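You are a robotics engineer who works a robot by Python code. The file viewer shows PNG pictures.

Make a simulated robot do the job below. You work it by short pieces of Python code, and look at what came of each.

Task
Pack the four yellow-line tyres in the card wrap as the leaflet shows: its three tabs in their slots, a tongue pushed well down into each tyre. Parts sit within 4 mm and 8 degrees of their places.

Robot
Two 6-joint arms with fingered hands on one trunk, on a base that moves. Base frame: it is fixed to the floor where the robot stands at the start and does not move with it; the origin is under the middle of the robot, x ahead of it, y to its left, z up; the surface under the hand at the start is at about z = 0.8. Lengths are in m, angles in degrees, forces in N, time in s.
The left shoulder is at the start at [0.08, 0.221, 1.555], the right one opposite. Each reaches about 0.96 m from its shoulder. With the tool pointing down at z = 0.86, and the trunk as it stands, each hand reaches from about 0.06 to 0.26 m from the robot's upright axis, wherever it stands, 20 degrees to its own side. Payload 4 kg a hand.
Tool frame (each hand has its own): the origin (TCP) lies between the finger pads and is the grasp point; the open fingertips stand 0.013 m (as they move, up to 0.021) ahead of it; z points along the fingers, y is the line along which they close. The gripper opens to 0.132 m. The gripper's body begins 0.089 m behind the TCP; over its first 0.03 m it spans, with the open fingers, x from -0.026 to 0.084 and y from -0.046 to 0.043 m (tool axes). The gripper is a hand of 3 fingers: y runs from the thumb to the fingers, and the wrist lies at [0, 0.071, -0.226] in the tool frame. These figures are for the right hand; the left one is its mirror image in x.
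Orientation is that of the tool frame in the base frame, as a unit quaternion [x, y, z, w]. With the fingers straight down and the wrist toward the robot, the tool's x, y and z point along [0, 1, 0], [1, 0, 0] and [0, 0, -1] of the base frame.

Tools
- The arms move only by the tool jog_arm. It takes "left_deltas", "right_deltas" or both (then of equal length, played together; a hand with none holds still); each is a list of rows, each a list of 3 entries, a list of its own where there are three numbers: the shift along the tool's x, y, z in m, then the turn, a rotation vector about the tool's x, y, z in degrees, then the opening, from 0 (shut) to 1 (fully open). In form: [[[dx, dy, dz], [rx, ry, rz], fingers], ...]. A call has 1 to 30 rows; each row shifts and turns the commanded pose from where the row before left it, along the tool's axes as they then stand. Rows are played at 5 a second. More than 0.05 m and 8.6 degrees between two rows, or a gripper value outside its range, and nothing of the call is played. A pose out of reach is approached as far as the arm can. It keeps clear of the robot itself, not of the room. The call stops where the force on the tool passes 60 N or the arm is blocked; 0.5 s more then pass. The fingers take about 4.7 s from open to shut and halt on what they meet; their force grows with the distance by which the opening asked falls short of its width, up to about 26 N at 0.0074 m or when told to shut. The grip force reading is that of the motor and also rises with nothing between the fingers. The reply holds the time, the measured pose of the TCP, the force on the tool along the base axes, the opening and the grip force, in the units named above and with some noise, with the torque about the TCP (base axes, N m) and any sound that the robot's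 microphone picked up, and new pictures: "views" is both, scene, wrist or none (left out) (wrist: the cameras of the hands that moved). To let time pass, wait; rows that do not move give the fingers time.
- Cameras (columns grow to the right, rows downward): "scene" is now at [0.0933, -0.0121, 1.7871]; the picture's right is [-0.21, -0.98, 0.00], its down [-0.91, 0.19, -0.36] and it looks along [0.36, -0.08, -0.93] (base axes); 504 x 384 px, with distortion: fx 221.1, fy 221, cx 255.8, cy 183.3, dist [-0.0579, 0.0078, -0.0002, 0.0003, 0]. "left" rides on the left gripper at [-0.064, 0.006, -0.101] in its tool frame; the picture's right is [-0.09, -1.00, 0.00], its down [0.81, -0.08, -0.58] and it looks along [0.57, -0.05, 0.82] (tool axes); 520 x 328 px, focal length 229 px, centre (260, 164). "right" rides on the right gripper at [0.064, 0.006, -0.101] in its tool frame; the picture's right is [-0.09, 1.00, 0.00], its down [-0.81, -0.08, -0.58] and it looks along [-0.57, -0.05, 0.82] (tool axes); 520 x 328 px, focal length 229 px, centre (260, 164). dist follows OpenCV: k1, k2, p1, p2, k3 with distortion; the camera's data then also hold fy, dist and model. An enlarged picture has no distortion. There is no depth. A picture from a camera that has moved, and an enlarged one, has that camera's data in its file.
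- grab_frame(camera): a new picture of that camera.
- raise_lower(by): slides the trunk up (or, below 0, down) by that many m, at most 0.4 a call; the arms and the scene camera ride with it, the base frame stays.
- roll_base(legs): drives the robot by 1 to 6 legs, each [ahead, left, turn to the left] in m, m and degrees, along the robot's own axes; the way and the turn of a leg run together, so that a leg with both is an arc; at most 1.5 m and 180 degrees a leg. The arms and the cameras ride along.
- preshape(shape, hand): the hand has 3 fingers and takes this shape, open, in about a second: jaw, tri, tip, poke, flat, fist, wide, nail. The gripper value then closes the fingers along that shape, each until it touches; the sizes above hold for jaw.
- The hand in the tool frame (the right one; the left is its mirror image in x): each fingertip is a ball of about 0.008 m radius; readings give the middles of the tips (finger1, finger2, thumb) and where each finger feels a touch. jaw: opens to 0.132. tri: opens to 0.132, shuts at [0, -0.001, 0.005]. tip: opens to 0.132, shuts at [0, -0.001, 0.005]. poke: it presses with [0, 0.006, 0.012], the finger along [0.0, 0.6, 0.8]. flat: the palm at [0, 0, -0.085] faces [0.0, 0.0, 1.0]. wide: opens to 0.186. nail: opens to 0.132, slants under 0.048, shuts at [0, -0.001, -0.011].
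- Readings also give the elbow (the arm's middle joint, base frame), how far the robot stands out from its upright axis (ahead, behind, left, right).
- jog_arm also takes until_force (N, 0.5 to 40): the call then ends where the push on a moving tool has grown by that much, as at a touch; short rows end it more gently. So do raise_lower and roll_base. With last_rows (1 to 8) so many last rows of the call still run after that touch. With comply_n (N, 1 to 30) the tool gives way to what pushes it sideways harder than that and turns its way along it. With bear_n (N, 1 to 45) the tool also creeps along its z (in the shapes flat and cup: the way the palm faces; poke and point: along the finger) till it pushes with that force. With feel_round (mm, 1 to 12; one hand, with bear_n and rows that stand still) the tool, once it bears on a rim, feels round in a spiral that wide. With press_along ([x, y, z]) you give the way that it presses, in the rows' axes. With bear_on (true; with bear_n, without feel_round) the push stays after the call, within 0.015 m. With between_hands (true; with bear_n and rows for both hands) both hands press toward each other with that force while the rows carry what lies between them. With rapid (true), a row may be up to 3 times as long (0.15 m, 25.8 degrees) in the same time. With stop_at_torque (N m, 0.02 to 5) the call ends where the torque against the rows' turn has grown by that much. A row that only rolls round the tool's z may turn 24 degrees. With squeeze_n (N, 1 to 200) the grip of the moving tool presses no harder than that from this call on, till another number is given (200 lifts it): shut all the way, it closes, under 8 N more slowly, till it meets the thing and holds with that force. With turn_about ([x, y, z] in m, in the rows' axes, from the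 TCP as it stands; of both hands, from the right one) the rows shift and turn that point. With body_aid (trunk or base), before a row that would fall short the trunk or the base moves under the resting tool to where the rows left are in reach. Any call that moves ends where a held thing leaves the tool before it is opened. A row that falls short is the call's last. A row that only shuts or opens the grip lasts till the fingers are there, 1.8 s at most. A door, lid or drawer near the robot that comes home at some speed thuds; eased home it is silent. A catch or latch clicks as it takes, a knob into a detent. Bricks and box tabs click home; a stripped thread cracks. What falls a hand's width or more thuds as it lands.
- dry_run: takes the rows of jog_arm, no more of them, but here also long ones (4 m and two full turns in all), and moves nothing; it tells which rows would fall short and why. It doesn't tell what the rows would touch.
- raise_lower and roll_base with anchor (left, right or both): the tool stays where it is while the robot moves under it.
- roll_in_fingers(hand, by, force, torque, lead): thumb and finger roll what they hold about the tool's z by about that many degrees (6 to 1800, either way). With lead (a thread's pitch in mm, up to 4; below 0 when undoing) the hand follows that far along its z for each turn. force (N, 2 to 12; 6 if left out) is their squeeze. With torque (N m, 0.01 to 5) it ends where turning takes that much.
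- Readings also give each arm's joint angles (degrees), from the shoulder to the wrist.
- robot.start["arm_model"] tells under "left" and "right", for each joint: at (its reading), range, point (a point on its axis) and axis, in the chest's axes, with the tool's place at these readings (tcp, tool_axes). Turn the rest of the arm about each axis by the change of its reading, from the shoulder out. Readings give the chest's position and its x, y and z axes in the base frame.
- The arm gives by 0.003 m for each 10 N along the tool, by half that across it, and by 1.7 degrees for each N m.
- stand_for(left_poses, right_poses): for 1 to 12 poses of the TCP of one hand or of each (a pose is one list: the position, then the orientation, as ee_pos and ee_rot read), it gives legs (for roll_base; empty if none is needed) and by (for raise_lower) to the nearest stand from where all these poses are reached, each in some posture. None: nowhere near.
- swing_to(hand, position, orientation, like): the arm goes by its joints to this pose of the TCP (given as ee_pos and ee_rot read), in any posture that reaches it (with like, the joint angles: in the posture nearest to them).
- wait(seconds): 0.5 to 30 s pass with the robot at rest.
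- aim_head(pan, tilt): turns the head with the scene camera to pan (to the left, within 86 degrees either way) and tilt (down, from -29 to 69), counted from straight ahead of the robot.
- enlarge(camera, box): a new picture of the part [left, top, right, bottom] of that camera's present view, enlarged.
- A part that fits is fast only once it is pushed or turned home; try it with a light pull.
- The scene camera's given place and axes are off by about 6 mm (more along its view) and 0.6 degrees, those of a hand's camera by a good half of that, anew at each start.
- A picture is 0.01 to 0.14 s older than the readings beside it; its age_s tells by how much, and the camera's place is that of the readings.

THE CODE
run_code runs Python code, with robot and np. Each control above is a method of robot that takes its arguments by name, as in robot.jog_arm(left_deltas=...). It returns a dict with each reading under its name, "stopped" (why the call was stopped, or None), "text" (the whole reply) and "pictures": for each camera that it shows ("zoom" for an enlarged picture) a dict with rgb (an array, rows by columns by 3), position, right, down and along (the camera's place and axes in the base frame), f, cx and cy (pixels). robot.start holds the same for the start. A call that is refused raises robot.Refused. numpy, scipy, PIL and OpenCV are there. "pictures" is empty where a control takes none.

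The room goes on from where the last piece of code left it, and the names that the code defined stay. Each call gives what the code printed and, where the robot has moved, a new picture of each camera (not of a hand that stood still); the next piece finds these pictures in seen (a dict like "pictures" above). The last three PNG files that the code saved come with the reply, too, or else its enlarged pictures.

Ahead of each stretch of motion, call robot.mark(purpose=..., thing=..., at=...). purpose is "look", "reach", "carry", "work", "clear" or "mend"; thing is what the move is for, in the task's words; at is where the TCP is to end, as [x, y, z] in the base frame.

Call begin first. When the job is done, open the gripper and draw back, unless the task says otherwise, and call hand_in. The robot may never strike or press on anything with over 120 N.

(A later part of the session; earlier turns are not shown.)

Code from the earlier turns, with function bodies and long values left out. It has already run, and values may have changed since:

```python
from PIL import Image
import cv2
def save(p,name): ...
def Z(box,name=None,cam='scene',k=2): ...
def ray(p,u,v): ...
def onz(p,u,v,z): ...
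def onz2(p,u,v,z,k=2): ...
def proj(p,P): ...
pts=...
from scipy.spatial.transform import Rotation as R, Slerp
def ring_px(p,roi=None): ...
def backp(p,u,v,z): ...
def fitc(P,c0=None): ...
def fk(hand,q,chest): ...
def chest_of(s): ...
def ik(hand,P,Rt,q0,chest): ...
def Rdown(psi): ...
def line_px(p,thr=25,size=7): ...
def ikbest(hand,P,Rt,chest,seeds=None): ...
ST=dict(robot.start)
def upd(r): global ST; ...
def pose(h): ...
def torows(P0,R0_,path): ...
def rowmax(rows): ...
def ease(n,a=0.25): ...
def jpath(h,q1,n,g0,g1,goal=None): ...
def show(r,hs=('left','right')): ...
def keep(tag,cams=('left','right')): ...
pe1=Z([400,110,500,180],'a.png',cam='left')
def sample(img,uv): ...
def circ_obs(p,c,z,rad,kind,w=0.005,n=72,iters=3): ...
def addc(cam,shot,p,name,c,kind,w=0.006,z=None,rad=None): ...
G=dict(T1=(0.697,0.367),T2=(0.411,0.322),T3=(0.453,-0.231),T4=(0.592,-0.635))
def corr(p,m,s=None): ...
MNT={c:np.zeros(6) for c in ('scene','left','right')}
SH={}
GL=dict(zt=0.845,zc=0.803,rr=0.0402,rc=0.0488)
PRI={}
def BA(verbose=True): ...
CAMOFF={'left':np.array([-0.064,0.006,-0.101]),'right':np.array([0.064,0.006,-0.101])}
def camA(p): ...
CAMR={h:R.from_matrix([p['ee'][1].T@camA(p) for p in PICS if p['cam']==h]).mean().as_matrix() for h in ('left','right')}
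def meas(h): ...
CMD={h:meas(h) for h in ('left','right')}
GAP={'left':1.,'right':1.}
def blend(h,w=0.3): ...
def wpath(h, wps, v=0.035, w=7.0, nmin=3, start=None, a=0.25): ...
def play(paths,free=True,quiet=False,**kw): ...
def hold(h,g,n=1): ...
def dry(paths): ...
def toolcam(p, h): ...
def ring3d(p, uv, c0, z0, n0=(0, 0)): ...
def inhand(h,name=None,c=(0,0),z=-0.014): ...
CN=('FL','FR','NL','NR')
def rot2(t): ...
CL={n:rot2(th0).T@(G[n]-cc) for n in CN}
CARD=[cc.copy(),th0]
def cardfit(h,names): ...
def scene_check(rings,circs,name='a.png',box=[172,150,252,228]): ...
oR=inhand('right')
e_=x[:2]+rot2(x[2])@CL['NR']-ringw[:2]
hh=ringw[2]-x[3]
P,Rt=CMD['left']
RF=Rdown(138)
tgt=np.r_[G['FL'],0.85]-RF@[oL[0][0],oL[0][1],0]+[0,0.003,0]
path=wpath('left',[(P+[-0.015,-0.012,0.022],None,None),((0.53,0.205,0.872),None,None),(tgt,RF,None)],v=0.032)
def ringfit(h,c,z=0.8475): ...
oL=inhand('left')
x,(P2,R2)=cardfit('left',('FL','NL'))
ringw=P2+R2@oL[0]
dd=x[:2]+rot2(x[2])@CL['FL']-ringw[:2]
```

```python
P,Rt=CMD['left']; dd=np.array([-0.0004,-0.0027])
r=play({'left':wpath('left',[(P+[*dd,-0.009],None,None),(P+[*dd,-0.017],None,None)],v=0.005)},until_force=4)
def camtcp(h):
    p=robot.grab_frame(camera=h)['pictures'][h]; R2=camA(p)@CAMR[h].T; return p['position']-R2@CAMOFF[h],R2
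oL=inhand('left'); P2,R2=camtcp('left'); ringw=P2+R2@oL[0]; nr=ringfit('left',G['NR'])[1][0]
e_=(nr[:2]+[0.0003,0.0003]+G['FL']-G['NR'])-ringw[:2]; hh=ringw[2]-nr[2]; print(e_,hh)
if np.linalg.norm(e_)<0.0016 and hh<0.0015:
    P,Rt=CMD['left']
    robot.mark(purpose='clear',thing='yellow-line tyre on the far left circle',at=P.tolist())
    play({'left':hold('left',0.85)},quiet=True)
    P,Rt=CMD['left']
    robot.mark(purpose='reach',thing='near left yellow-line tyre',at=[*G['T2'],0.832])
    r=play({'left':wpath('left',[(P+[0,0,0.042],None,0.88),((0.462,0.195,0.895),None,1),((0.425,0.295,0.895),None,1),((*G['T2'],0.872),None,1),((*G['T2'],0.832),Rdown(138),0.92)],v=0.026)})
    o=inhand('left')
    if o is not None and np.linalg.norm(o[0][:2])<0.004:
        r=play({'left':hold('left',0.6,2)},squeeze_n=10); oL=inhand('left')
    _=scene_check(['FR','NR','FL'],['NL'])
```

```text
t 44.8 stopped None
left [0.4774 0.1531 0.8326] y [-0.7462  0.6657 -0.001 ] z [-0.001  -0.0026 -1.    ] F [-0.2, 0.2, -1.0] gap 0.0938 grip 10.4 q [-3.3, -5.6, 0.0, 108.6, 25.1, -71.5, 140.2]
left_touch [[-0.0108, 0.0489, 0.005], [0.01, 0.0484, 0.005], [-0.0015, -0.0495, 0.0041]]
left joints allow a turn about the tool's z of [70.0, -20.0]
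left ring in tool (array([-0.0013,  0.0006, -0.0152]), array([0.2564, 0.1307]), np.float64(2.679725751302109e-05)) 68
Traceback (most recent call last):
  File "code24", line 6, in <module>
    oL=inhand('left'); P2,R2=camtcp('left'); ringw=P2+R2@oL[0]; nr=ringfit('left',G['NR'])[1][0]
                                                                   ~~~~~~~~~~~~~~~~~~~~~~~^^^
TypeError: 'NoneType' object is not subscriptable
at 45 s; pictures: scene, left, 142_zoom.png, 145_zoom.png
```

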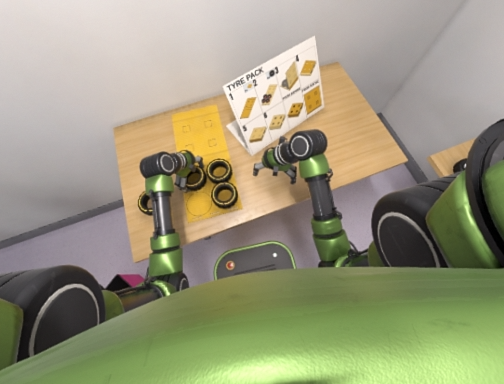

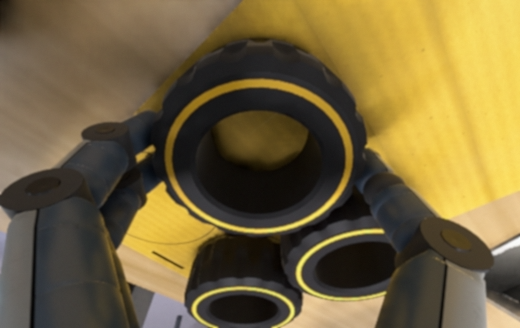

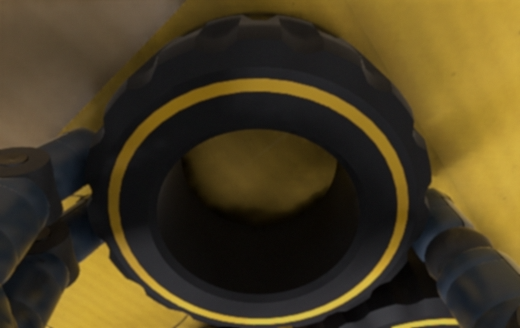

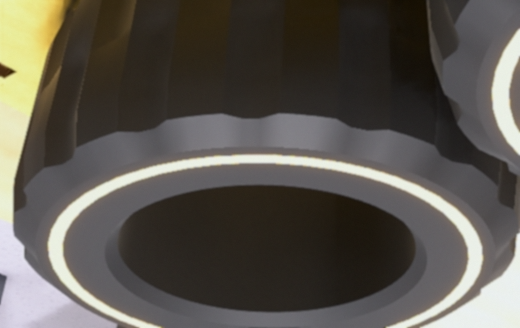

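```python
q,out=scene_check(['FR','NR','FL'],['NL'])
e_=out['FL'][:2]-G['FL']
if np.linalg.norm(e_)<0.0018:
    P,Rt=CMD['left']
    robot.mark(purpose='clear',thing='yellow-line tyre on the far left circle',at=P.tolist())
    play({'left':hold('left',0.85)},quiet=True)
    P,Rt=CMD['left']
    robot.mark(purpose='reach',thing='near left yellow-line tyre',at=[*G['T2'],0.832])
    r=play({'left':wpath('left',[(P+[0,0,0.042],None,0.88),((0.462,0.195,0.895),None,1),((0.425,0.295,0.895),None,1),((*G['T2'],0.872),None,1),((*G['T2'],0.832),Rdown(138),0.92)],v=0.026)})
    o=inhand('left')
    if o is not None and np.linalg.norm(o[0][:2])<0.004:
        r=play({'left':hold('left',0.6,2)},squeeze_n=10); oL=inhand('left')
    _=scene_check(['FR','NR','FL'],['NL'])
```

```text
ring FR 72 [0.4825 0.0503 0.0403] [-0.0004 -0.0008]
ring NR 72 [0.3804 0.0464 0.0403] [-0.0006 -0.0002]
ring FL 39 [0.478  0.1553 0.0403] [-0.0002  0.0001]
circle NL 62 [0.3761 0.1507 0.0485] [-0.0002  0.0001]
t 49.6 stopped None
left [0.414  0.3224 0.8311] y [-0.745   0.6671  0.    ] z [ 0.  0. -1.] F [-0.2, 0.1, 1.1] gap 0.1226 grip 0.0 q [28.0, -9.5, 0.0, 112.2, 37.1, -87.2, 113.5]
left joints allow a turn about the tool's z of [40.0, -50.0]
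left ring in tool (array([ 0.0005, -0.0001, -0.0136]), array([0.0104, 0.0901]), np.float64(2.6894352948272392e-05)) 69
t 50.8 stopped None
left [0.414  0.3226 0.8315] y [-0.7438  0.6684  0.001 ] z [ 0.001   0.0026 -1.    ] F [-0.4, 1.3, -0.1] gap 0.0943 grip 10.3 q [27.9, -9.5, 0.0, 112.2, 37.1, -87.2, 113.5]
left_mean force [-0.07, 0.05, 0.23]
left_touch [[-0.0102, 0.0492, 0.0048], [0.0113, 0.0484, 0.0048], [0.0003, -0.0496, 0.0036]]
right_mean force [-0.06, -0.02, -0.11]
left joints allow a turn about the tool's z of [40.0, -50.0]
left ring in tool (array([ 0.0006, -0.    , -0.0133]), array([0.0411, 0.0696]), np.float64(2.6301494760907175e-05)) 69
ring FR 72 [0.4824 0.0503 0.0403] [-0.0005 -0.0008]
ring NR 72 [0.3804 0.0464 0.0403] [-0.0006 -0.0002]
ring FL 72 [0.4775 0.155  0.0403] [-0.0007 -0.0003]
circle NL 62 [0.376  0.1507 0.0485] [-0.0003  0.0001]
at 51 s; pictures: scene, left, a.png
```

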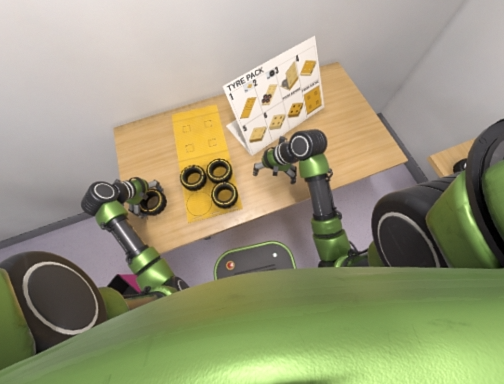

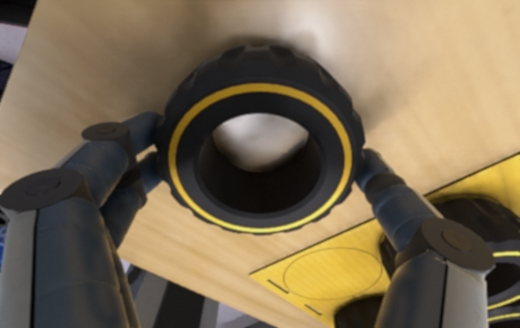

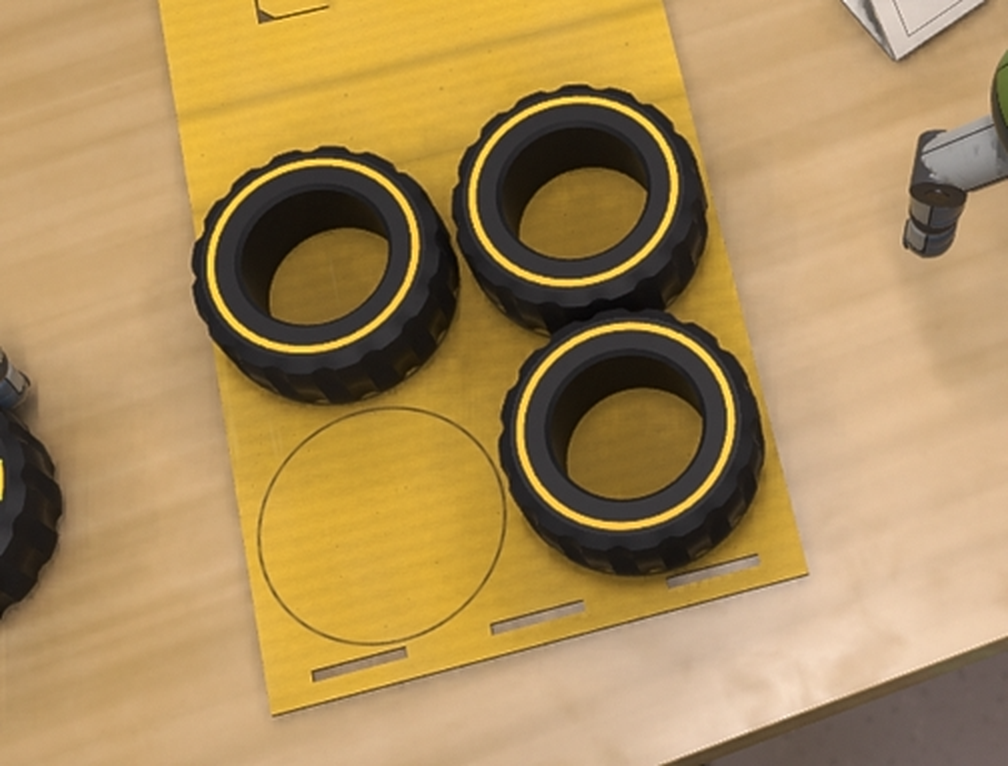

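```python
P,Rt=CMD['left']
RF=Rdown(138); tgt=np.r_[G['NL'],0.852]-RF@[oL[0][0],oL[0][1],0]+[-0.003,0.003,0]
path=wpath('left',[(P+[-0.004,-0.012,0.025],None,None),((0.375,0.20,0.885),None,None),(tgt+[-0.001,0.003,0.018],RF,None),(tgt,RF,None)],v=0.028)
robot.mark(purpose='carry',thing='yellow-line tyre to the near left circle of the card wrap',at=[*G['NL'],0.834])
r=play({'left':path})
def ringfit(h,c,z=0.8475):
    q=corr(robot.grab_frame(camera=h)['pictures'][h],MNT[h]); uv,x=circ_obs(q,c,z,GL['rr'],'ring',0.006)
    if uv is None: return None
    return x,ring3d(q,uv,x,z),len(uv)
oL=inhand('left'); P2,R2=camtcp('left'); ringw=P2+R2@oL[0]
print(ringw,'by pose',G['NL']-(CMD['left'][0]+CMD['left'][1]@oL[0])[:2])
for n in ('FL','FR','NR'): print(n,ringfit('left',G[n]))
q=corr(Z([172,150,252,228],'a.png'),MNT['scene']); uv,x=circ_obs(q,ringw,ringw[2],0.0402,'ring',0.006); print(x,None if uv is None else (len(uv),G['NL']-x[:2]))
```

```text
t 53.6 stopped None
left [0.3734 0.1541 0.8516] y [-0.7408  0.6718  0.0045] z [-0.0034  0.0028 -1.    ] F [-1.4, 0.3, -0.4] gap 0.0944 grip 10.1 q [-5.0, -21.1, 0.0, 125.1, 23.9, -72.0, 141.8]
left_touch [[-0.0093, 0.0487, 0.005], [0.0108, 0.0493, 0.0054], [0.0009, -0.0489, 0.0042]]
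left joints allow a turn about the tool's z of [60.0, -20.0]
left ring in tool (array([ 0.0007, -0.0001, -0.0132]), array([-0.14  , -0.0625]), np.float64(2.5726929112473848e-05)) 71
[0.3739 0.1514 0.8653] by pose [ 0.003  -0.0026]
FL (array([0.4787, 0.1531, 0.0405]), (array([0.4784, 0.1532, 0.848 ]), array([-0.3058, -0.0107]), np.float64(2.0235366586188494e-05)), 27)
FR (array([0.4835, 0.0478, 0.0404]), (array([0.4831, 0.0489, 0.8483]), array([-0.2203, -0.0843]), np.float64(2.815340991464331e-05)), 35)
NR (array([0.3807, 0.0443, 0.0402]), (array([0.3809, 0.0448, 0.8479]), array([-0.0756, -0.0305]), np.float64(1.927579032107987e-05)), 32)
[0.3728 0.1527 0.0402] (41, array([ 0.0036, -0.0021]))
at 54 s; pictures: scene, left, a.png
```

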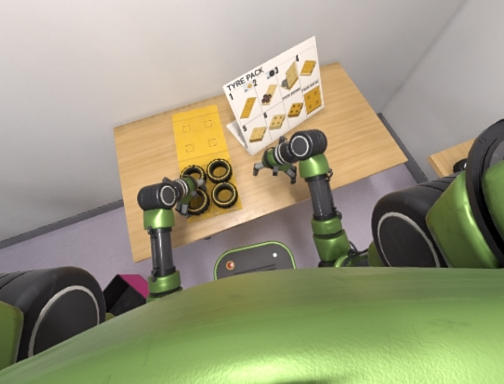

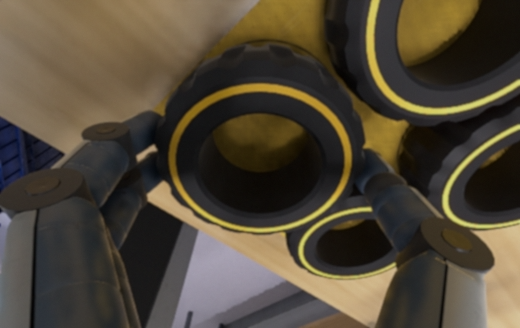

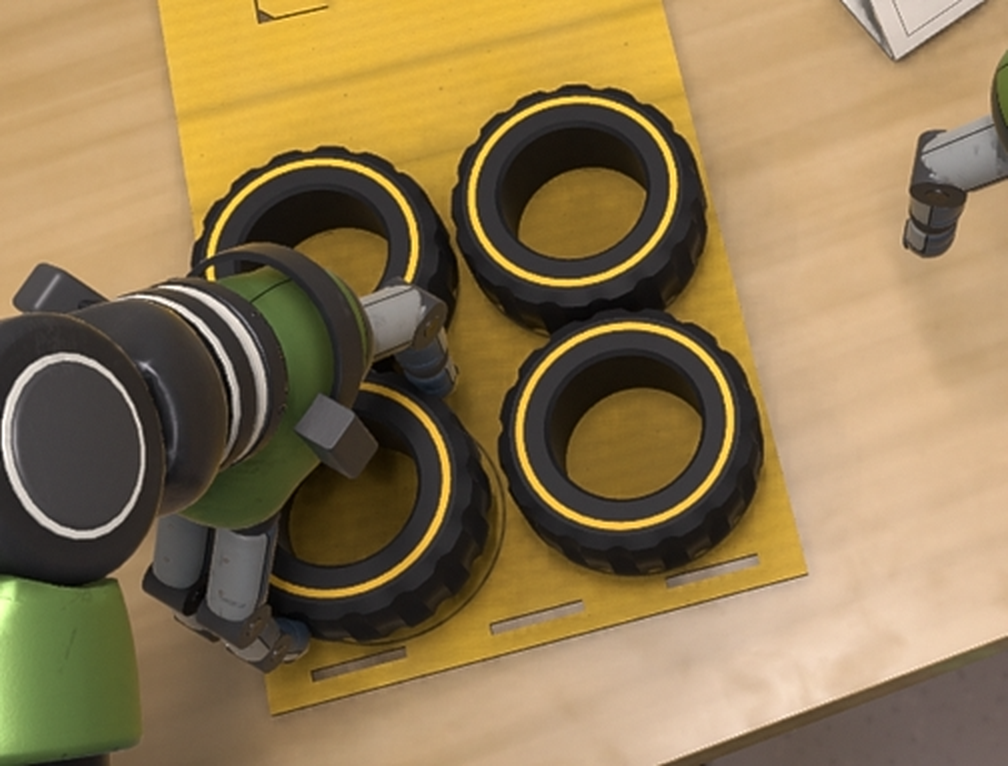

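```python
P,Rt=CMD['left']; dd=np.array([0.0031,-0.0023])
r=play({'left':wpath('left',[(P+[*dd,-0.009],None,None),(P+[*dd,-0.0175],None,None)],v=0.005)},until_force=4)
q,out=scene_check(['FR','NR','FL','NL'],[])
e_=out['NL'][:2]-G['NL']
if np.linalg.norm(e_)<0.0018:
    P,Rt=CMD['left']
    robot.mark(purpose='clear',thing='yellow-line tyre on the near left circle',at=P.tolist())
    r=play({'left':hold('left',0.83)})
```

```text
t 55.0 stopped None
left [0.3758 0.1507 0.8336] y [-0.7408  0.6718  0.0018] z [-0.0008  0.0018 -1.    ] F [1.0, -0.3, 1.2] gap 0.0944 grip 9.9 q [-5.1, -21.0, 0.0, 122.2, 24.3, -69.3, 140.6]
left_touch [[-0.0098, 0.0491, 0.0053], [0.0111, 0.0491, 0.0052], [0.0012, -0.0489, 0.0041]]
left joints allow a turn about the tool's z of [70.0, -20.0]
ring FR 72 [0.4825 0.0504 0.0403] [-0.0004 -0.0008]
ring NR 72 [0.3804 0.0464 0.0403] [-0.0006 -0.0001]
ring FL 43 [0.4776 0.155  0.0402] [-0.0007 -0.0002]
ring NL 40 [0.3758 0.1523 0.0403] [-0.0005  0.0017]
t 56.0 stopped None
left [0.3755 0.1509 0.8332] y [-0.7408  0.6718  0.0045] z [-0.0034  0.0028 -1.    ] F [0.6, -0.3, 0.1] gap 0.11 grip 0.1 q [-5.1, -21.1, 0.0, 122.1, 24.3, -69.3, 140.6]
left_mean force [-0.02, 0.05, 0.27]
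right_mean force [0.03, -0.18, -0.03]
left joints allow a turn about the tool's z of [70.0, -20.0]
at 56 s; pictures: scene, left, a.png
```

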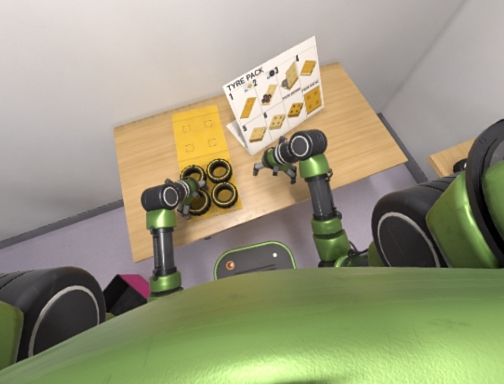

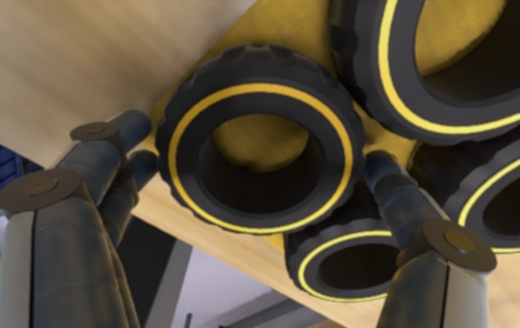

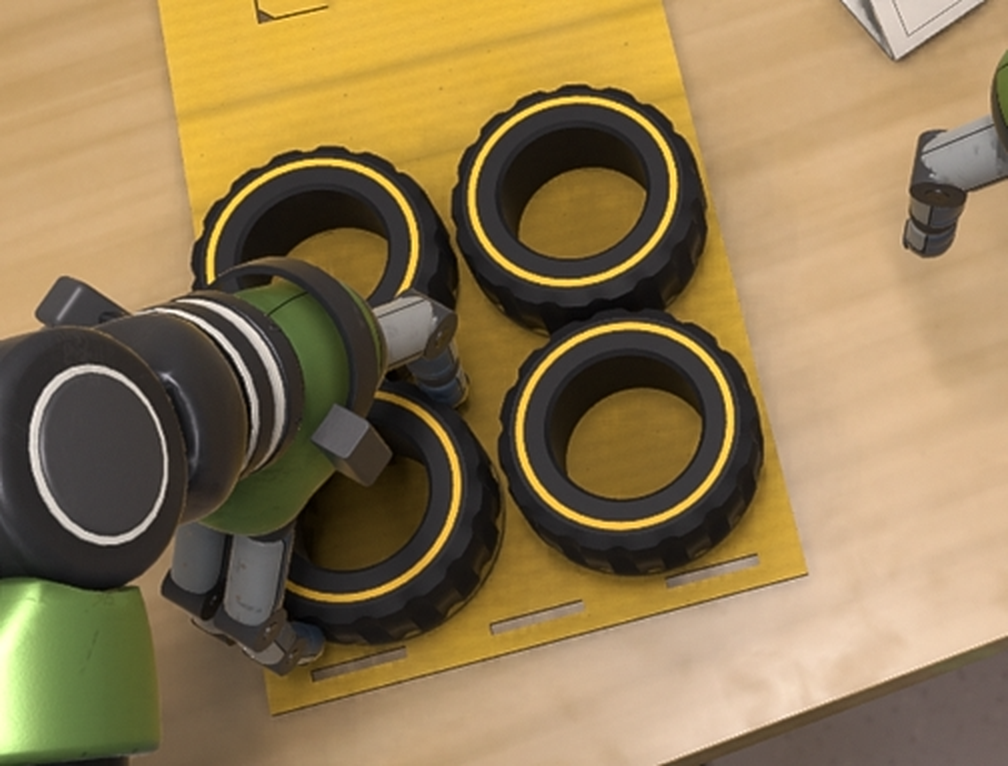

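```python
def toc(P): return rot2(CARD[1]).T@(np.asarray(P)[:2]-CARD[0])
def W(a,b,z): return np.r_[CARD[0]+rot2(CARD[1])@np.array([a,b]),z]
for k_,(p,d) in pts.items():
    q=corr(p,MNT['scene'],SH['s0'])
    print('; '.join(f"{n} {toc(onz2(q,u,v,0.806))}" for n,(u,v) in d.items()))
q=corr(pe1,MNT['left'],SH['l2']); A_=onz2(q,482,146,0.806); print('corner',toc(A_),toc(onz2(q,529,263,0.806)),toc(onz2(q,562,263,0.806)),toc(onz2(q,629,434,0.806)),toc(onz2(q,610,458,0.806)))
for t in (0.002,0.0025,0.003,0.004): print(t,proj(q,A_-[0,0,t])*2+.5)
TH=np.degrees(CARD[1]); EA=np.r_[rot2(CARD[1])[:,0],0]; EB=np.r_[rot2(CARD[1])[:,1],0]; EZ=np.array([0,0,1.])
def Rot(ax,deg): return R.from_rotvec(np.array(ax)*np.radians(deg)).as_matrix()
def RA(beta,phi): return Rot(-EB,phi)@Rot(-EA,beta)@Rdown(90+TH)
print(RA(20,0)[:,2],RA(0,30)[:,2])
ch=chest_of(ST)
for beta in (0,10,25):
    q0=np.array([5,48,0,35,45,-80,75.])
    for phi in (0,20,45,70,90):
        rr_=0.15; P=W(0.104+rr_*np.cos(np.radians(phi)),0.095,0.812+rr_*np.sin(np.radians(phi)))
        q0,e_=ik('left',P,RA(beta,phi),q0,ch); print(beta,phi,np.round(q0),round(e_,2))
```

```text
farL [0.402  0.1056]; farR [ 0.4015 -0.1067]; cr3L [0.358  0.1057]; cr3R [ 0.3558 -0.1059]; tab1a [0.4046 0.0857]; tab1b [0.4048 0.0543]; tab2a [0.4047 0.0153]; tab2b [ 0.4046 -0.0158]; tab3a [ 0.4046 -0.0548]; tab3b [ 0.4047 -0.0859]; tFL1 [0.322  0.0651]; tFL2 [0.3217 0.0347]; tFL3 [0.2876 0.0348]; tFL4 [0.2877 0.0655]; tFR1 [ 0.3215 -0.0352]; tFR2 [ 0.3218 -0.0654]; tFR3 [ 0.2875 -0.0654]; tFR4 [ 0.2878 -0.0352]
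cr2L [0.148  0.1058]; cr2R [ 0.1487 -0.1058]; cr1L [0.103  0.1059]; cr1R [ 0.1026 -0.1056]; tNL1 [0.2202 0.0652]; tNL2 [0.2198 0.035 ]; tNL3 [0.1857 0.0351]; tNL4 [0.1858 0.0656]; tNR1 [ 0.2196 -0.0348]; tNR2 [ 0.2199 -0.0654]; tNR3 [ 0.186  -0.0652]; tNR4 [ 0.1859 -0.0347]
nearL [-0.1154  0.1058]; nearR [-0.1155 -0.1054]; s1a [-0.1026  0.0884]; s1b [-0.1024  0.0515]; s1c [-0.1065  0.0517]; s1d [-0.1067  0.0884]; s2a [-0.1026  0.0182]; s2b [-0.1025 -0.0184]; s2c [-0.1066 -0.018 ]; s2d [-0.1068  0.0182]; s3a [-0.1026 -0.0518]; s3b [-0.1023 -0.0883]; s3c [-0.1066 -0.0881]; s3d [-0.1068 -0.0517]
corner [0.4024 0.1057] [0.4024 0.087 ] [0.4053 0.0846] [0.4053 0.0548] [0.4026 0.0525]
0.002 [469.9489 138.1329]
0.0025 [466.9623 136.1832]
0.003 [463.986  134.2403]
0.004 [458.0643 130.3745]
[ 0.0155 -0.3417 -0.9397] [ 0.4995  0.0226 -0.866 ]
0 0 [  6.  40.   0.  39.  40. -84.  81.] 0.0
0 20 [  6.  21.   0.  77.  41. -84.  80.] 0.0
0 45 [  7.   3.   0. 102.  46. -71.  67.] 0.0
0 70 [  9. -14.   0. 111.  64. -53.  35.] 0.0
0 90 [ 10. -23.   0. 107.  95. -48.  -8.] 0.0
10 0 [  9.  44.   0.  31.  50. -85.  74.] 0.0
10 20 [ 10.  23.   0.  73.  52. -87.  74.] 0.0
10 45 [ 12.   5.   0.  98.  58. -78.  59.] 0.0
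10 70 [ 15. -11.   0. 108.  73. -67.  29.] 0.0
10 90 [ 19. -19.   0. 104.  92. -66.  -5.] 0.0
25 0 [ 14.  50.   0.  12.  63. -85.  60.] 9.93
25 20 [ 15.  27.   0.  60.  66. -92.  64.] 0.0
25 45 [ 18.  10.   0.  87.  72. -90.  50.] 0.0
25 70 [ 22.  -4.   0.  99.  81. -87.  24.] 0.0
25 90 [ 26. -12.   0.  98.  90. -89.  -4.] 0.0
at 56 s; pictures: none, as the robot has not moved
```

```python
P,Rt=CMD['left']
robot.mark(purpose='clear',thing='yellow-line tyre on the near left circle',at=(P+[0.02,0.005,0.06]).tolist())
play({'left':wpath('left',[(P+[0,0,0.038],None,None),(P+[0.02,0.005,0.06],Rdown(134),None)],v=0.024)},quiet=True)
robot.mark(purpose='reach',thing="left edge of the card wrap's lid",at=W(0.25,0.10,0.82).tolist())
r=upd(robot.preshape(shape='nail',hand='left')); GAP['left']=1.; print(r['left_fingertips'])
path=wpath('left',[(W(0.18,0.095,0.89),Rdown(102),0.5),(W(0.25,0.103,0.845),RA(0,0),0.27)],v=0.022)
r=play({'left':path}); print(r['left_fingertips'])
Z([150,60,370,200],'a.png',cam='left'); Z([140,110,200,160],'b.png')
```

```text
[[-0.0122, 0.074, 0.0045], [0.0116, 0.0735, 0.0049], [-0.0005, -0.0751, 0.0041]]
t 62.4 stopped None
left [0.6722 0.2154 0.843 ] y [-0.046   0.9989 -0.004 ] z [-0.0019 -0.004  -1.    ] F [-0.1, -0.2, 1.1] gap 0.0356 grip 0.1 q [6.4, 35.9, 0.0, 53.3, 40.1, -91.8, 86.6]
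left joints allow a turn about the tool's z of [40.0, -80.0]
[[-0.0121, 0.026, -0.0107], [0.0122, 0.0264, -0.0107], [-0.0001, -0.0268, -0.0127]]
at 62 s; pictures: scene, left, a.png, b.png
```

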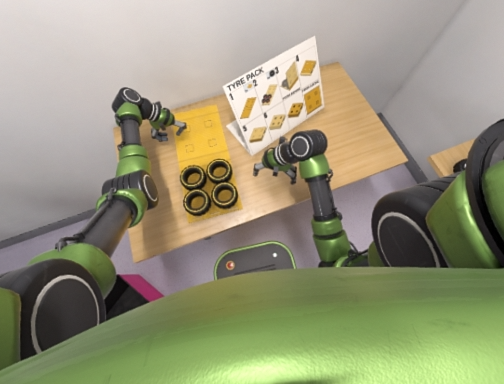

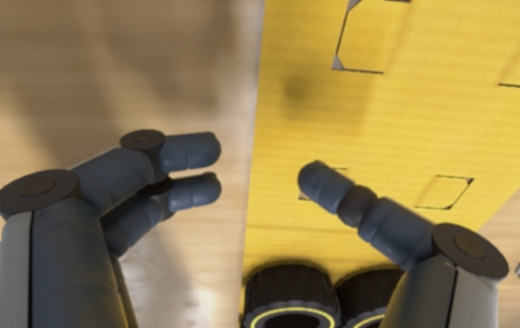

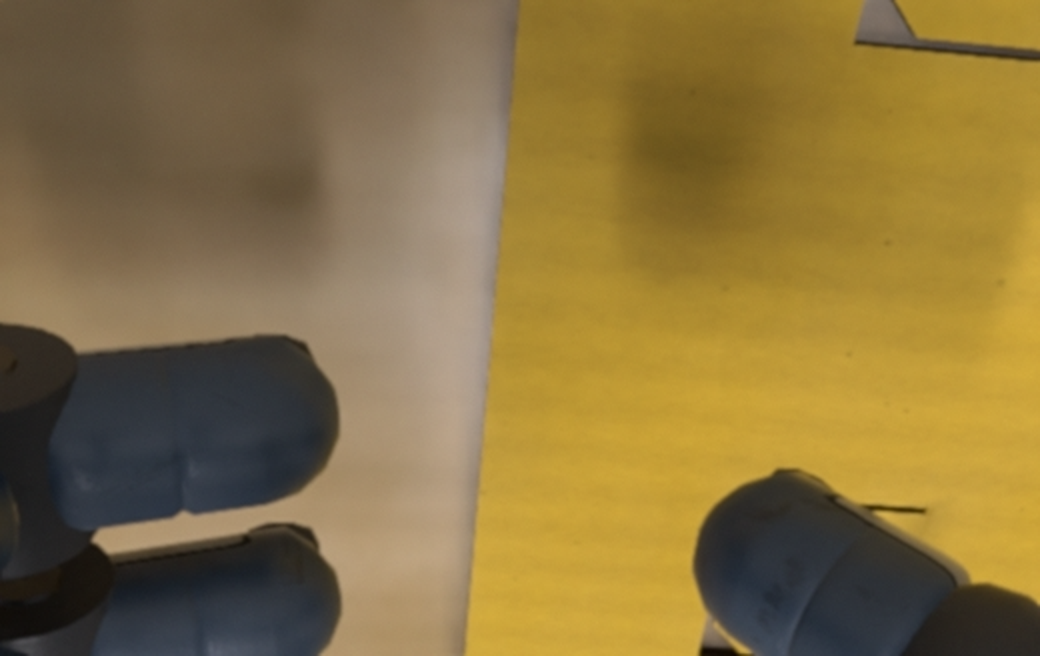

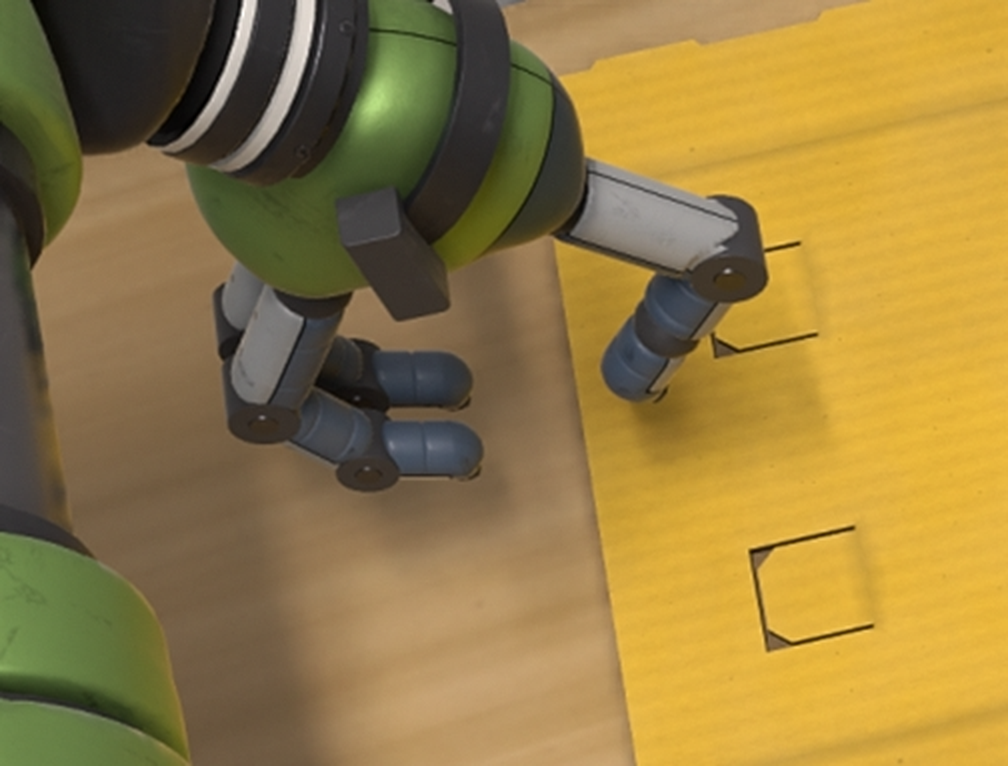

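```python
def rect_tool(p,h,xp,yr,zr,s=12000):
    q=toolcam(p,h); ys=np.arange(yr[0],yr[1],np.sign(yr[1]-yr[0])/s); zs=np.arange(zr[0],zr[1],1/s)
    Y,Zz=np.meshgrid(ys,zs); uv=proj(q,np.stack([np.full_like(Y,xp),Y,Zz],-1)).astype(np.float32)
    im=cv2.remap(p['rgb'],uv[...,0],uv[...,1],cv2.INTER_CUBIC); im=(255*(im/255.)**0.6).astype(np.uint8)
    for y in np.arange(-0.1,0.1,0.01):
        i=int(round(abs(y-yr[0])*s))
        if min(yr)<=y<=max(yr): cv2.line(im,(i,0),(i,im.shape[0]),(255,0,0),1); cv2.putText(im,f'{y*1000:.0f}',(i+2,14),0,.5,(255,255,255),1)
    for z in np.arange(-0.1,0.1,0.01):
        i=int(round((z-zr[0])*s))
        if zr[0]<=z<=zr[1]: cv2.line(im,(0,i),(im.shape[1],i),(255,0,0),1); cv2.putText(im,f'{z*1000:.0f}',(2,i-2),0,.5,(255,255,255),1)
    return im
pz=Z([60,110,240,230],cam='left')
Image.fromarray(rect_tool(pz,'left',-0.012,(0.085,0.005),(-0.04,0.01))).save('a.png')
pz2=Z([165,125,255,182],cam='left'); im=(255*(pz2['rgb']/255.)**0.6).astype(np.uint8); Image.fromarray(im).resize((1040,656),Image.LANCZOS).save('b.png')
pz3=Z([150,122,192,154]); im=(255*(pz3['rgb']/255.)**0.7).astype(np.uint8); Image.fromarray(im[60:300,20:380]).resize((1080,720),Image.LANCZOS).save('c.png')
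```

```text
at 62 s; pictures: a.png, b.png, c.png
```

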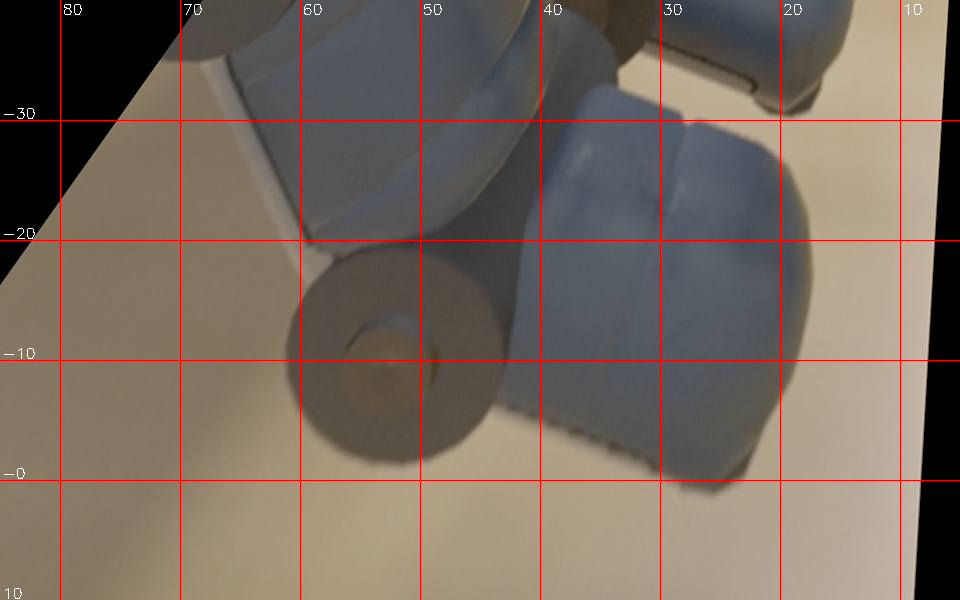

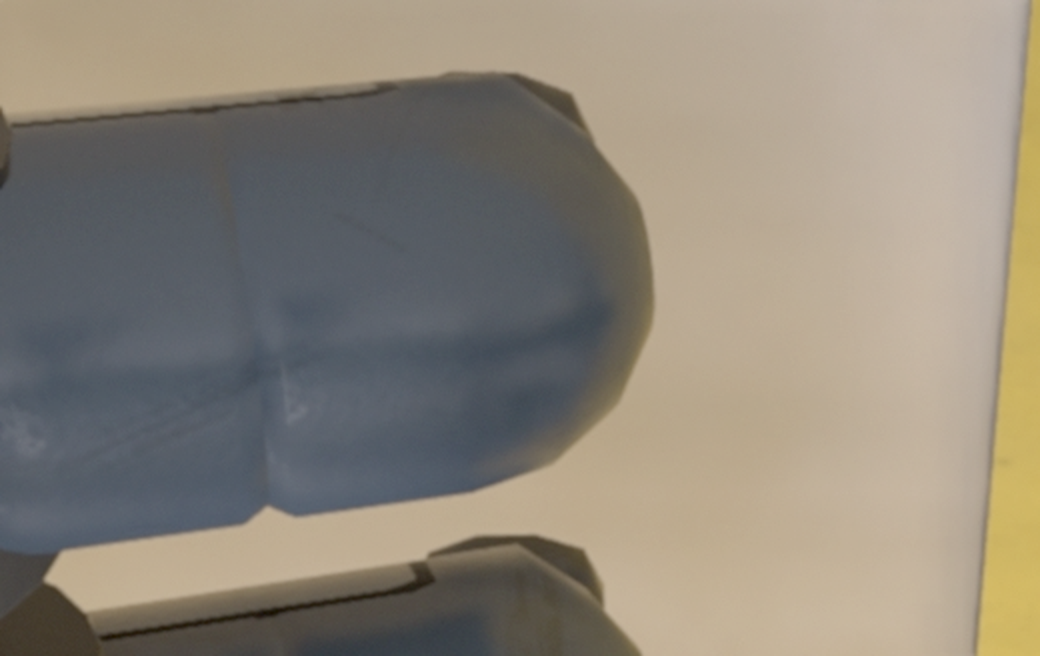

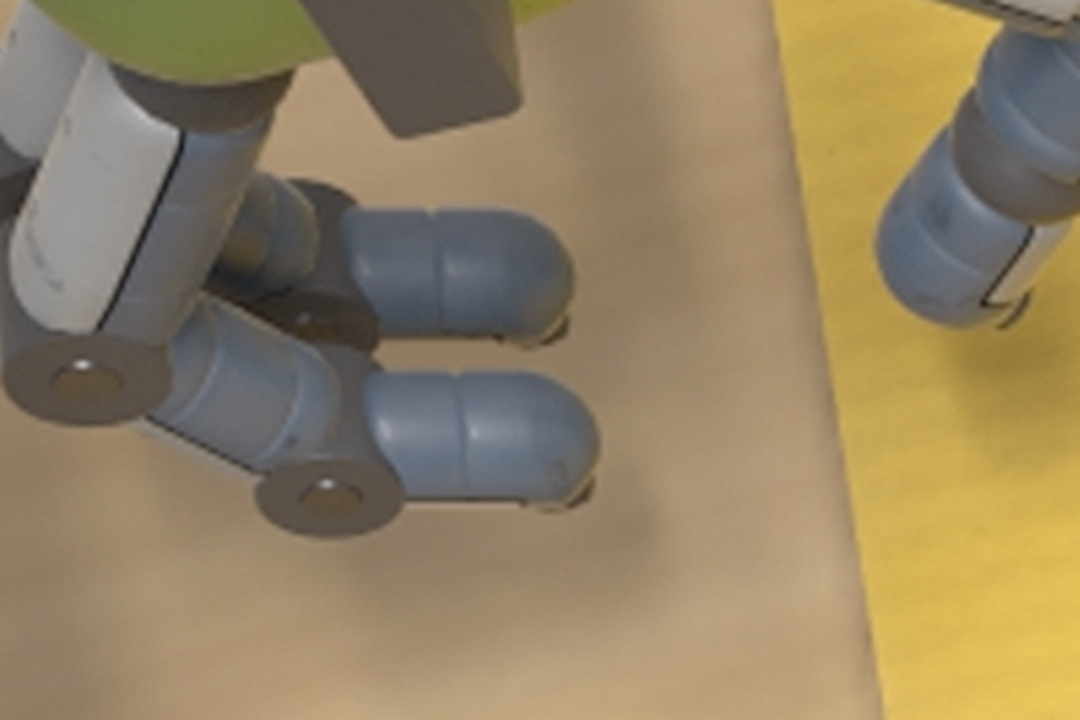

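```python
RH=Rdown(-90+TH)
robot.mark(purpose='reach',thing='base of the card wrap, to hold it down',at=W(0,-0.052,0.819).tolist())
path=wpath('right',[(W(-0.008,-0.085,0.90),Rdown(-91),0.66),(W(0,-0.052,0.87),RH,0.59)],v=0.028)
r=play({'right':path}); print(r['right_fingertips'])
P2,R2=camtcp('right'); 
for t in r['right_fingertips']: print(toc(P2+R2@t),(P2+R2@t)[2])
for n in CN:
    o=ringfit('right',G[n]); print(n,None if o is None else (toc(o[1][0]),o[1][0][2],o[2]))
q,out=scene_check(CN,[])
```

```text
t 64.9 stopped None
right [0.4321 0.0497 0.8702] y [ 0.044 -0.999  0.002] z [-0.002 -0.002 -1.   ] F [0.4, -0.2, -0.3] gap 0.0777 grip 0.0 q [-29.5, 4.7, 0.0, 103.7, 34.9, -87.9, 122.3]
right joints allow a turn about the tool's z of [40.0, -40.0]
[[0.0125, 0.0486, 0.0051], [-0.0125, 0.0473, 0.0049], [0.0003, -0.0481, 0.0045]]
[ 0.0127 -0.1006] 0.8643894113793112
[-0.0123 -0.0992] 0.8646738435468752
[ 0.0009 -0.0038] 0.8649990793975577
FL (array([0.0509, 0.0519]), np.float64(0.8472638469569769), 37)
FR (array([ 0.0512, -0.0532]), np.float64(0.8475933416604693), 44)
NL (array([-0.0511,  0.054 ]), np.float64(0.8473951371073764), 50)
NR (array([-0.0508, -0.0524]), np.float64(0.8478221923299009), 72)
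ring FL 59 [0.4774 0.1549 0.0402] [-0.0008 -0.0003]
ring FR 22 [0.4823 0.0504 0.0402] [-0.0006 -0.0008]
ring NL 72 [0.3755 0.1523 0.0403] [-0.0008  0.0017]
ring NR 72 [0.3803 0.0464 0.0403] [-0.0007 -0.0002]
at 65 s; pictures: scene, right, a.png
```

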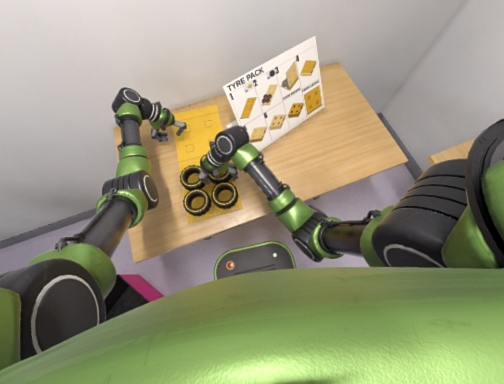

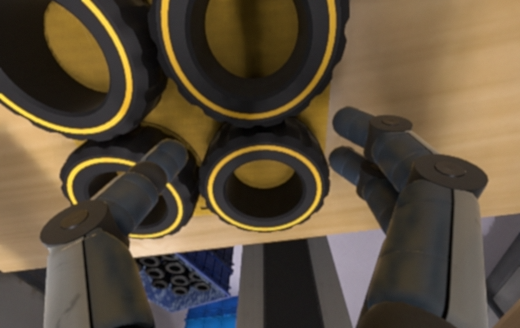

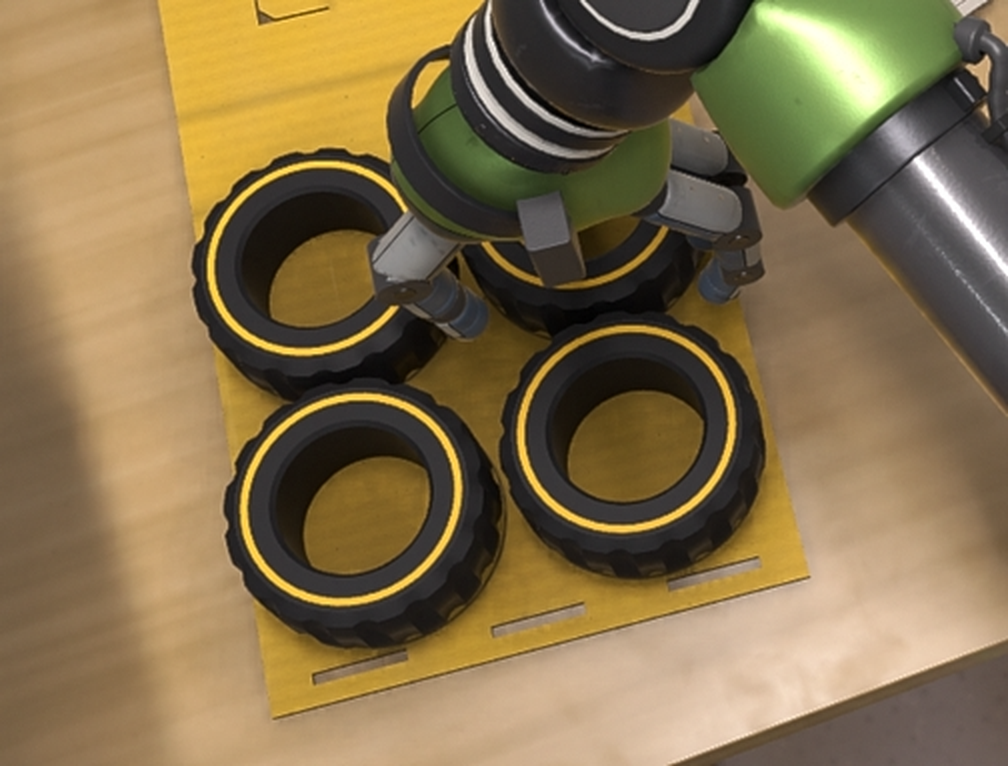

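```python
P,Rt=CMD['right']
r=play({'right':wpath('right',[(W(-0.0003,-0.0525,0.815),None,None)],v=0.012)},until_force=4)
robot.mark(purpose='work',thing='hold down the base of the card wrap',at=W(0,-0.052,0.819).tolist())
r=play({'right':hold('right',0.59,3)},bear_n=10,bear_on=True); print(r['right_fingertips'])
robot.mark(purpose='reach',thing="left edge of the card wrap's lid",at=W(0.25,0.091,0.8065).tolist())
RN=RA(8,0)
r=play({'left':wpath('left',[(W(0.25,0.092,0.82),RN,None),(W(0.25,0.091,0.802),RN,None)],v=0.008)},until_force=2); print(r['left_fingertips'])
def gam(p,name,g=0.65,k=2):
    im=(255*(p['rgb']/255.)**g).astype(np.uint8); Image.fromarray(im).resize((im.shape[1]*k,im.shape[0]*k),Image.LANCZOS).save(name)
gam(Z([160,110,320,215],cam='left'),'a.png'); gam(Z([155,124,197,156]),'b.png',.8)
```

```text
t 68.2 stopped stopped in row 7 (right hand): the force on the tool changed by as much as was asked; the commanded pose now lies on the row's line, as far along as the tool got
right [0.4317 0.0481 0.8179] y [ 0.038  -0.9993 -0.0001] z [-0.004  -0.0001 -1.    ] F [0.4, -0.5, 0.9] gap 0.0773 grip 0.1 q [-29.4, 3.6, 0.0, 96.2, 35.4, -81.0, 117.3]
right joints allow a turn about the tool's z of [50.0, -50.0]
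stopped in row 7 (right hand) the force on the tool changed by as much as was asked; the commanded pose now lies on the row's line, as far along as the tool got
t 69.4 stopped None
right [0.433  0.049  0.8162] y [ 0.044 -0.999  0.008] z [-0.0018 -0.008  -1.    ] F [-2.7, -0.8, 12.5] gap 0.0778 grip 0.0 q [-29.6, 3.9, 0.0, 95.7, 35.1, -81.0, 117.3]
left_mean force [-0.08, 0.07, 0.06]
right_mean force [-1.84, -0.34, 9.81]
right_still pressing with 10
right_touch [[0.0121, 0.0487, 0.0141], [-0.0111, 0.0505, 0.0135], [0.0017, -0.0527, 0.0132]]
right joints allow a turn about the tool's z of [50.0, -60.0]
[[0.0114, 0.0467, 0.0051], [-0.0125, 0.0473, 0.0049], [0.0003, -0.0481, 0.0045]]
t 71.9 stopped None
left [0.6743 0.2042 0.8016] y [-0.0436  0.9889 -0.1417] z [ 0.0071 -0.1416 -0.9899] F [0.0, -0.7, 0.6] gap 0.0359 grip 0.1 q [8.2, 39.9, 0.0, 36.8, 48.0, -85.2, 76.3]
right_still pressing with 10
right_touch [[0.0115, 0.049, 0.0143], [-0.0127, 0.0488, 0.0135], [0.0002, -0.0534, 0.0139]]
left joints allow a turn about the tool's z of [10.0, -80.0]
[[-0.0121, 0.026, -0.0107], [0.0122, 0.0264, -0.0107], [0.0004, -0.0271, -0.0126]]
at 72 s; pictures: scene, right, left, a.png, b.png
```

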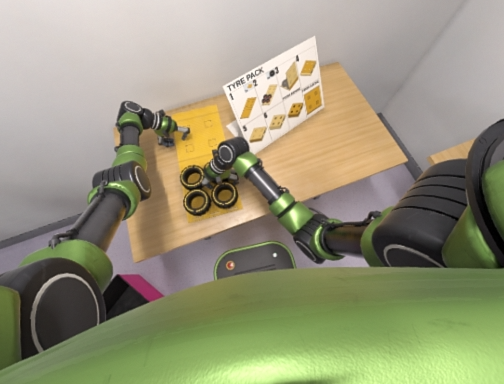

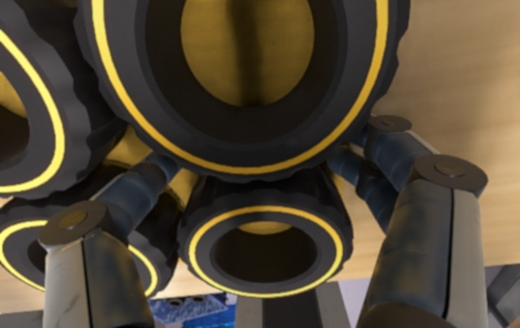

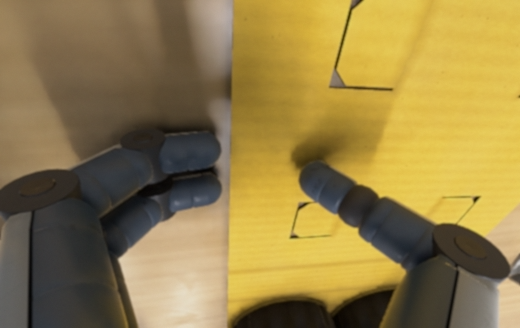

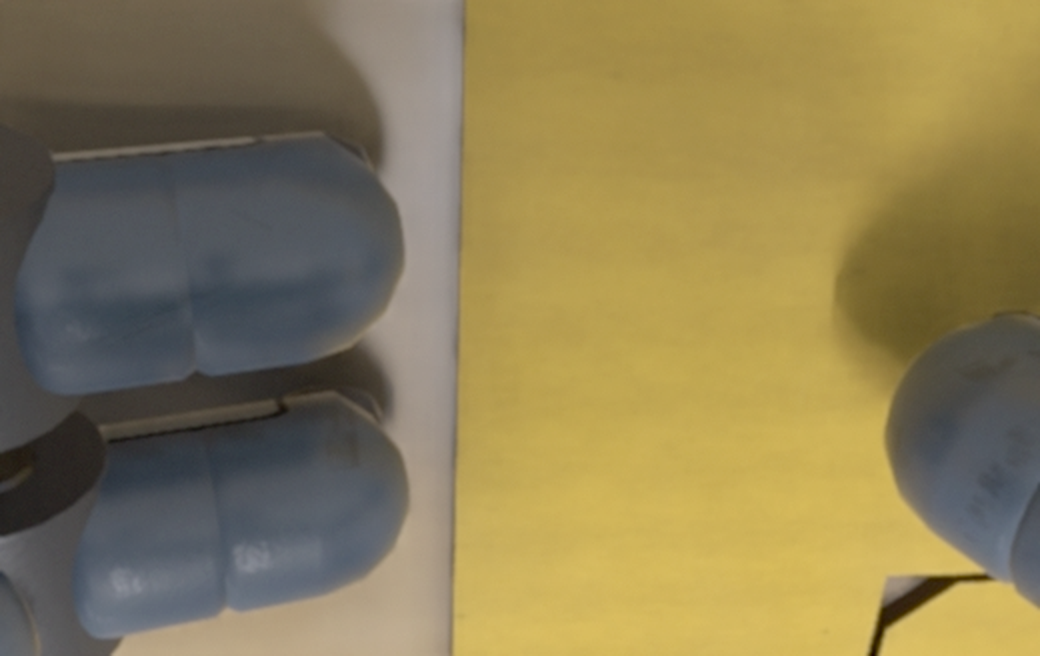

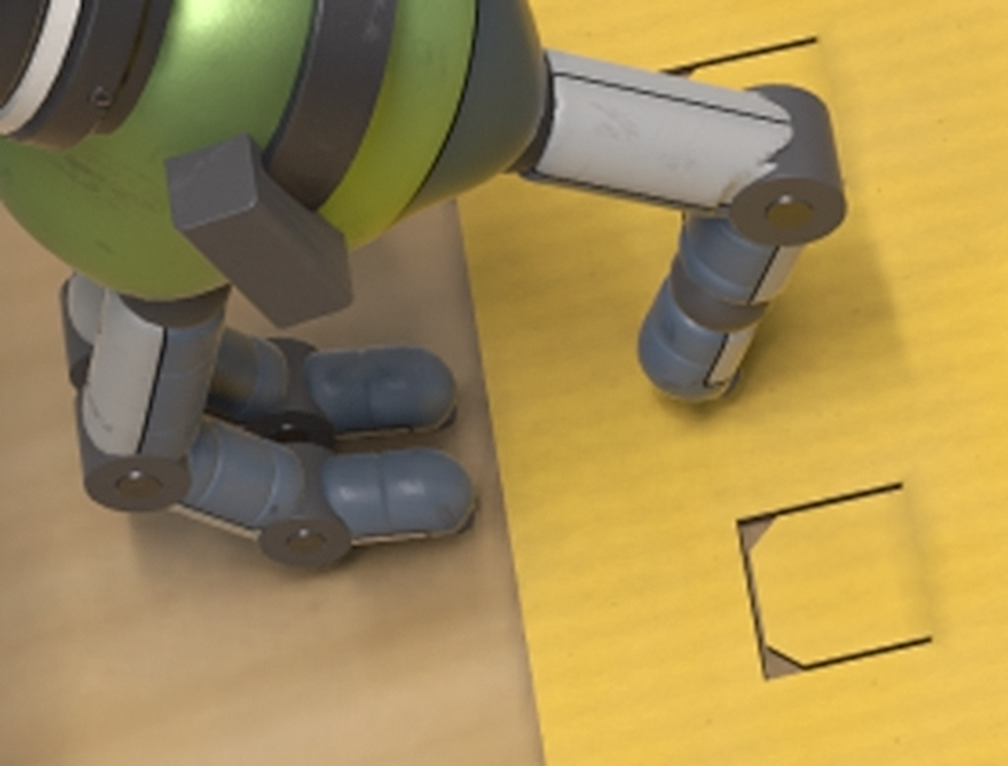

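```python
PRI['zc']=0.8025; Gold=dict(G); BA(False)
cc=np.mean([G[n] for n in CN],0); ex=(G['FL']+G['FR']-G['NL']-G['NR'])/2; CARD[:]=[cc,np.arctan2(ex[1],ex[0])]; print(CARD,MNT)
robot.mark(purpose='work',thing="slide the nails under the card wrap's lid",at=W(0.25,0.08,0.80).tolist())
dn=(CMD['left'][1].T@[0,0,-1]).tolist()
r=play({'left':hold('left',0.27,4)},bear_n=3,press_along=dn); print(r['left_fingertips'])
gam(Z([160,110,320,215],cam='left'),'a.png')
```

```text
FL [0.4782 0.1552] [0.0005 0.0005]
FR [0.4829 0.0512] [0.0005 0.0005]
NL [0.3763 0.1506] [0.0005 0.0005]
NR [0.381  0.0465] [0.0005 0.0005]
T1 [0.6978 0.3679] [0.0006 0.0006]
T2 [0.4143 0.3227] [0.0006 0.0006]
T3 [ 0.4493 -0.2305] [0.0005 0.0006]
T4 [ 0.592 -0.637] [0.0007 0.0007]
[0.8416 0.8027 0.0403 0.0484] [0.0007 0.0007 0.     0.0001]
[array([0.4296, 0.1009]), np.float64(0.045318799295274985)] {'scene': array([ 0.004 , -0.0025,  0.0098, -0.0001, -0.0036,  0.0128]), 'left': array([ 0.0007, -0.004 ,  0.0046, -0.002 , -0.0035,  0.0009]), 'right': array([ 0.0019, -0.0001, -0.0011,  0.0009,  0.0005, -0.0053])}
t 73.4 stopped None
left [0.6742 0.2042 0.7999] y [-0.0436  0.9892 -0.1398] z [ 0.0071 -0.1396 -0.9902] F [-1.3, 0.0, 3.2] gap 0.0357 grip 0.1 q [8.1, 40.4, 0.0, 35.7, 47.9, -84.6, 75.9]
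left_mean force [-0.75, 0.32, 2.7]
left_touch [[-0.0118, 0.0264, -0.0042], [0.012, 0.0265, -0.0042], None]
right_mean force [-0.68, -1.07, 10.71]
right_still pressing with 10
right_touch [[0.0117, 0.0486, 0.0148], [-0.0107, 0.0489, 0.015], [-0.0003, -0.053, 0.0141]]
left joints allow a turn about the tool's z of [10.0, -80.0]
[[-0.0118, 0.0255, -0.0108], [0.0124, 0.0248, -0.011], [0.0004, -0.0271, -0.0126]]
at 73 s; pictures: scene, a.png
```

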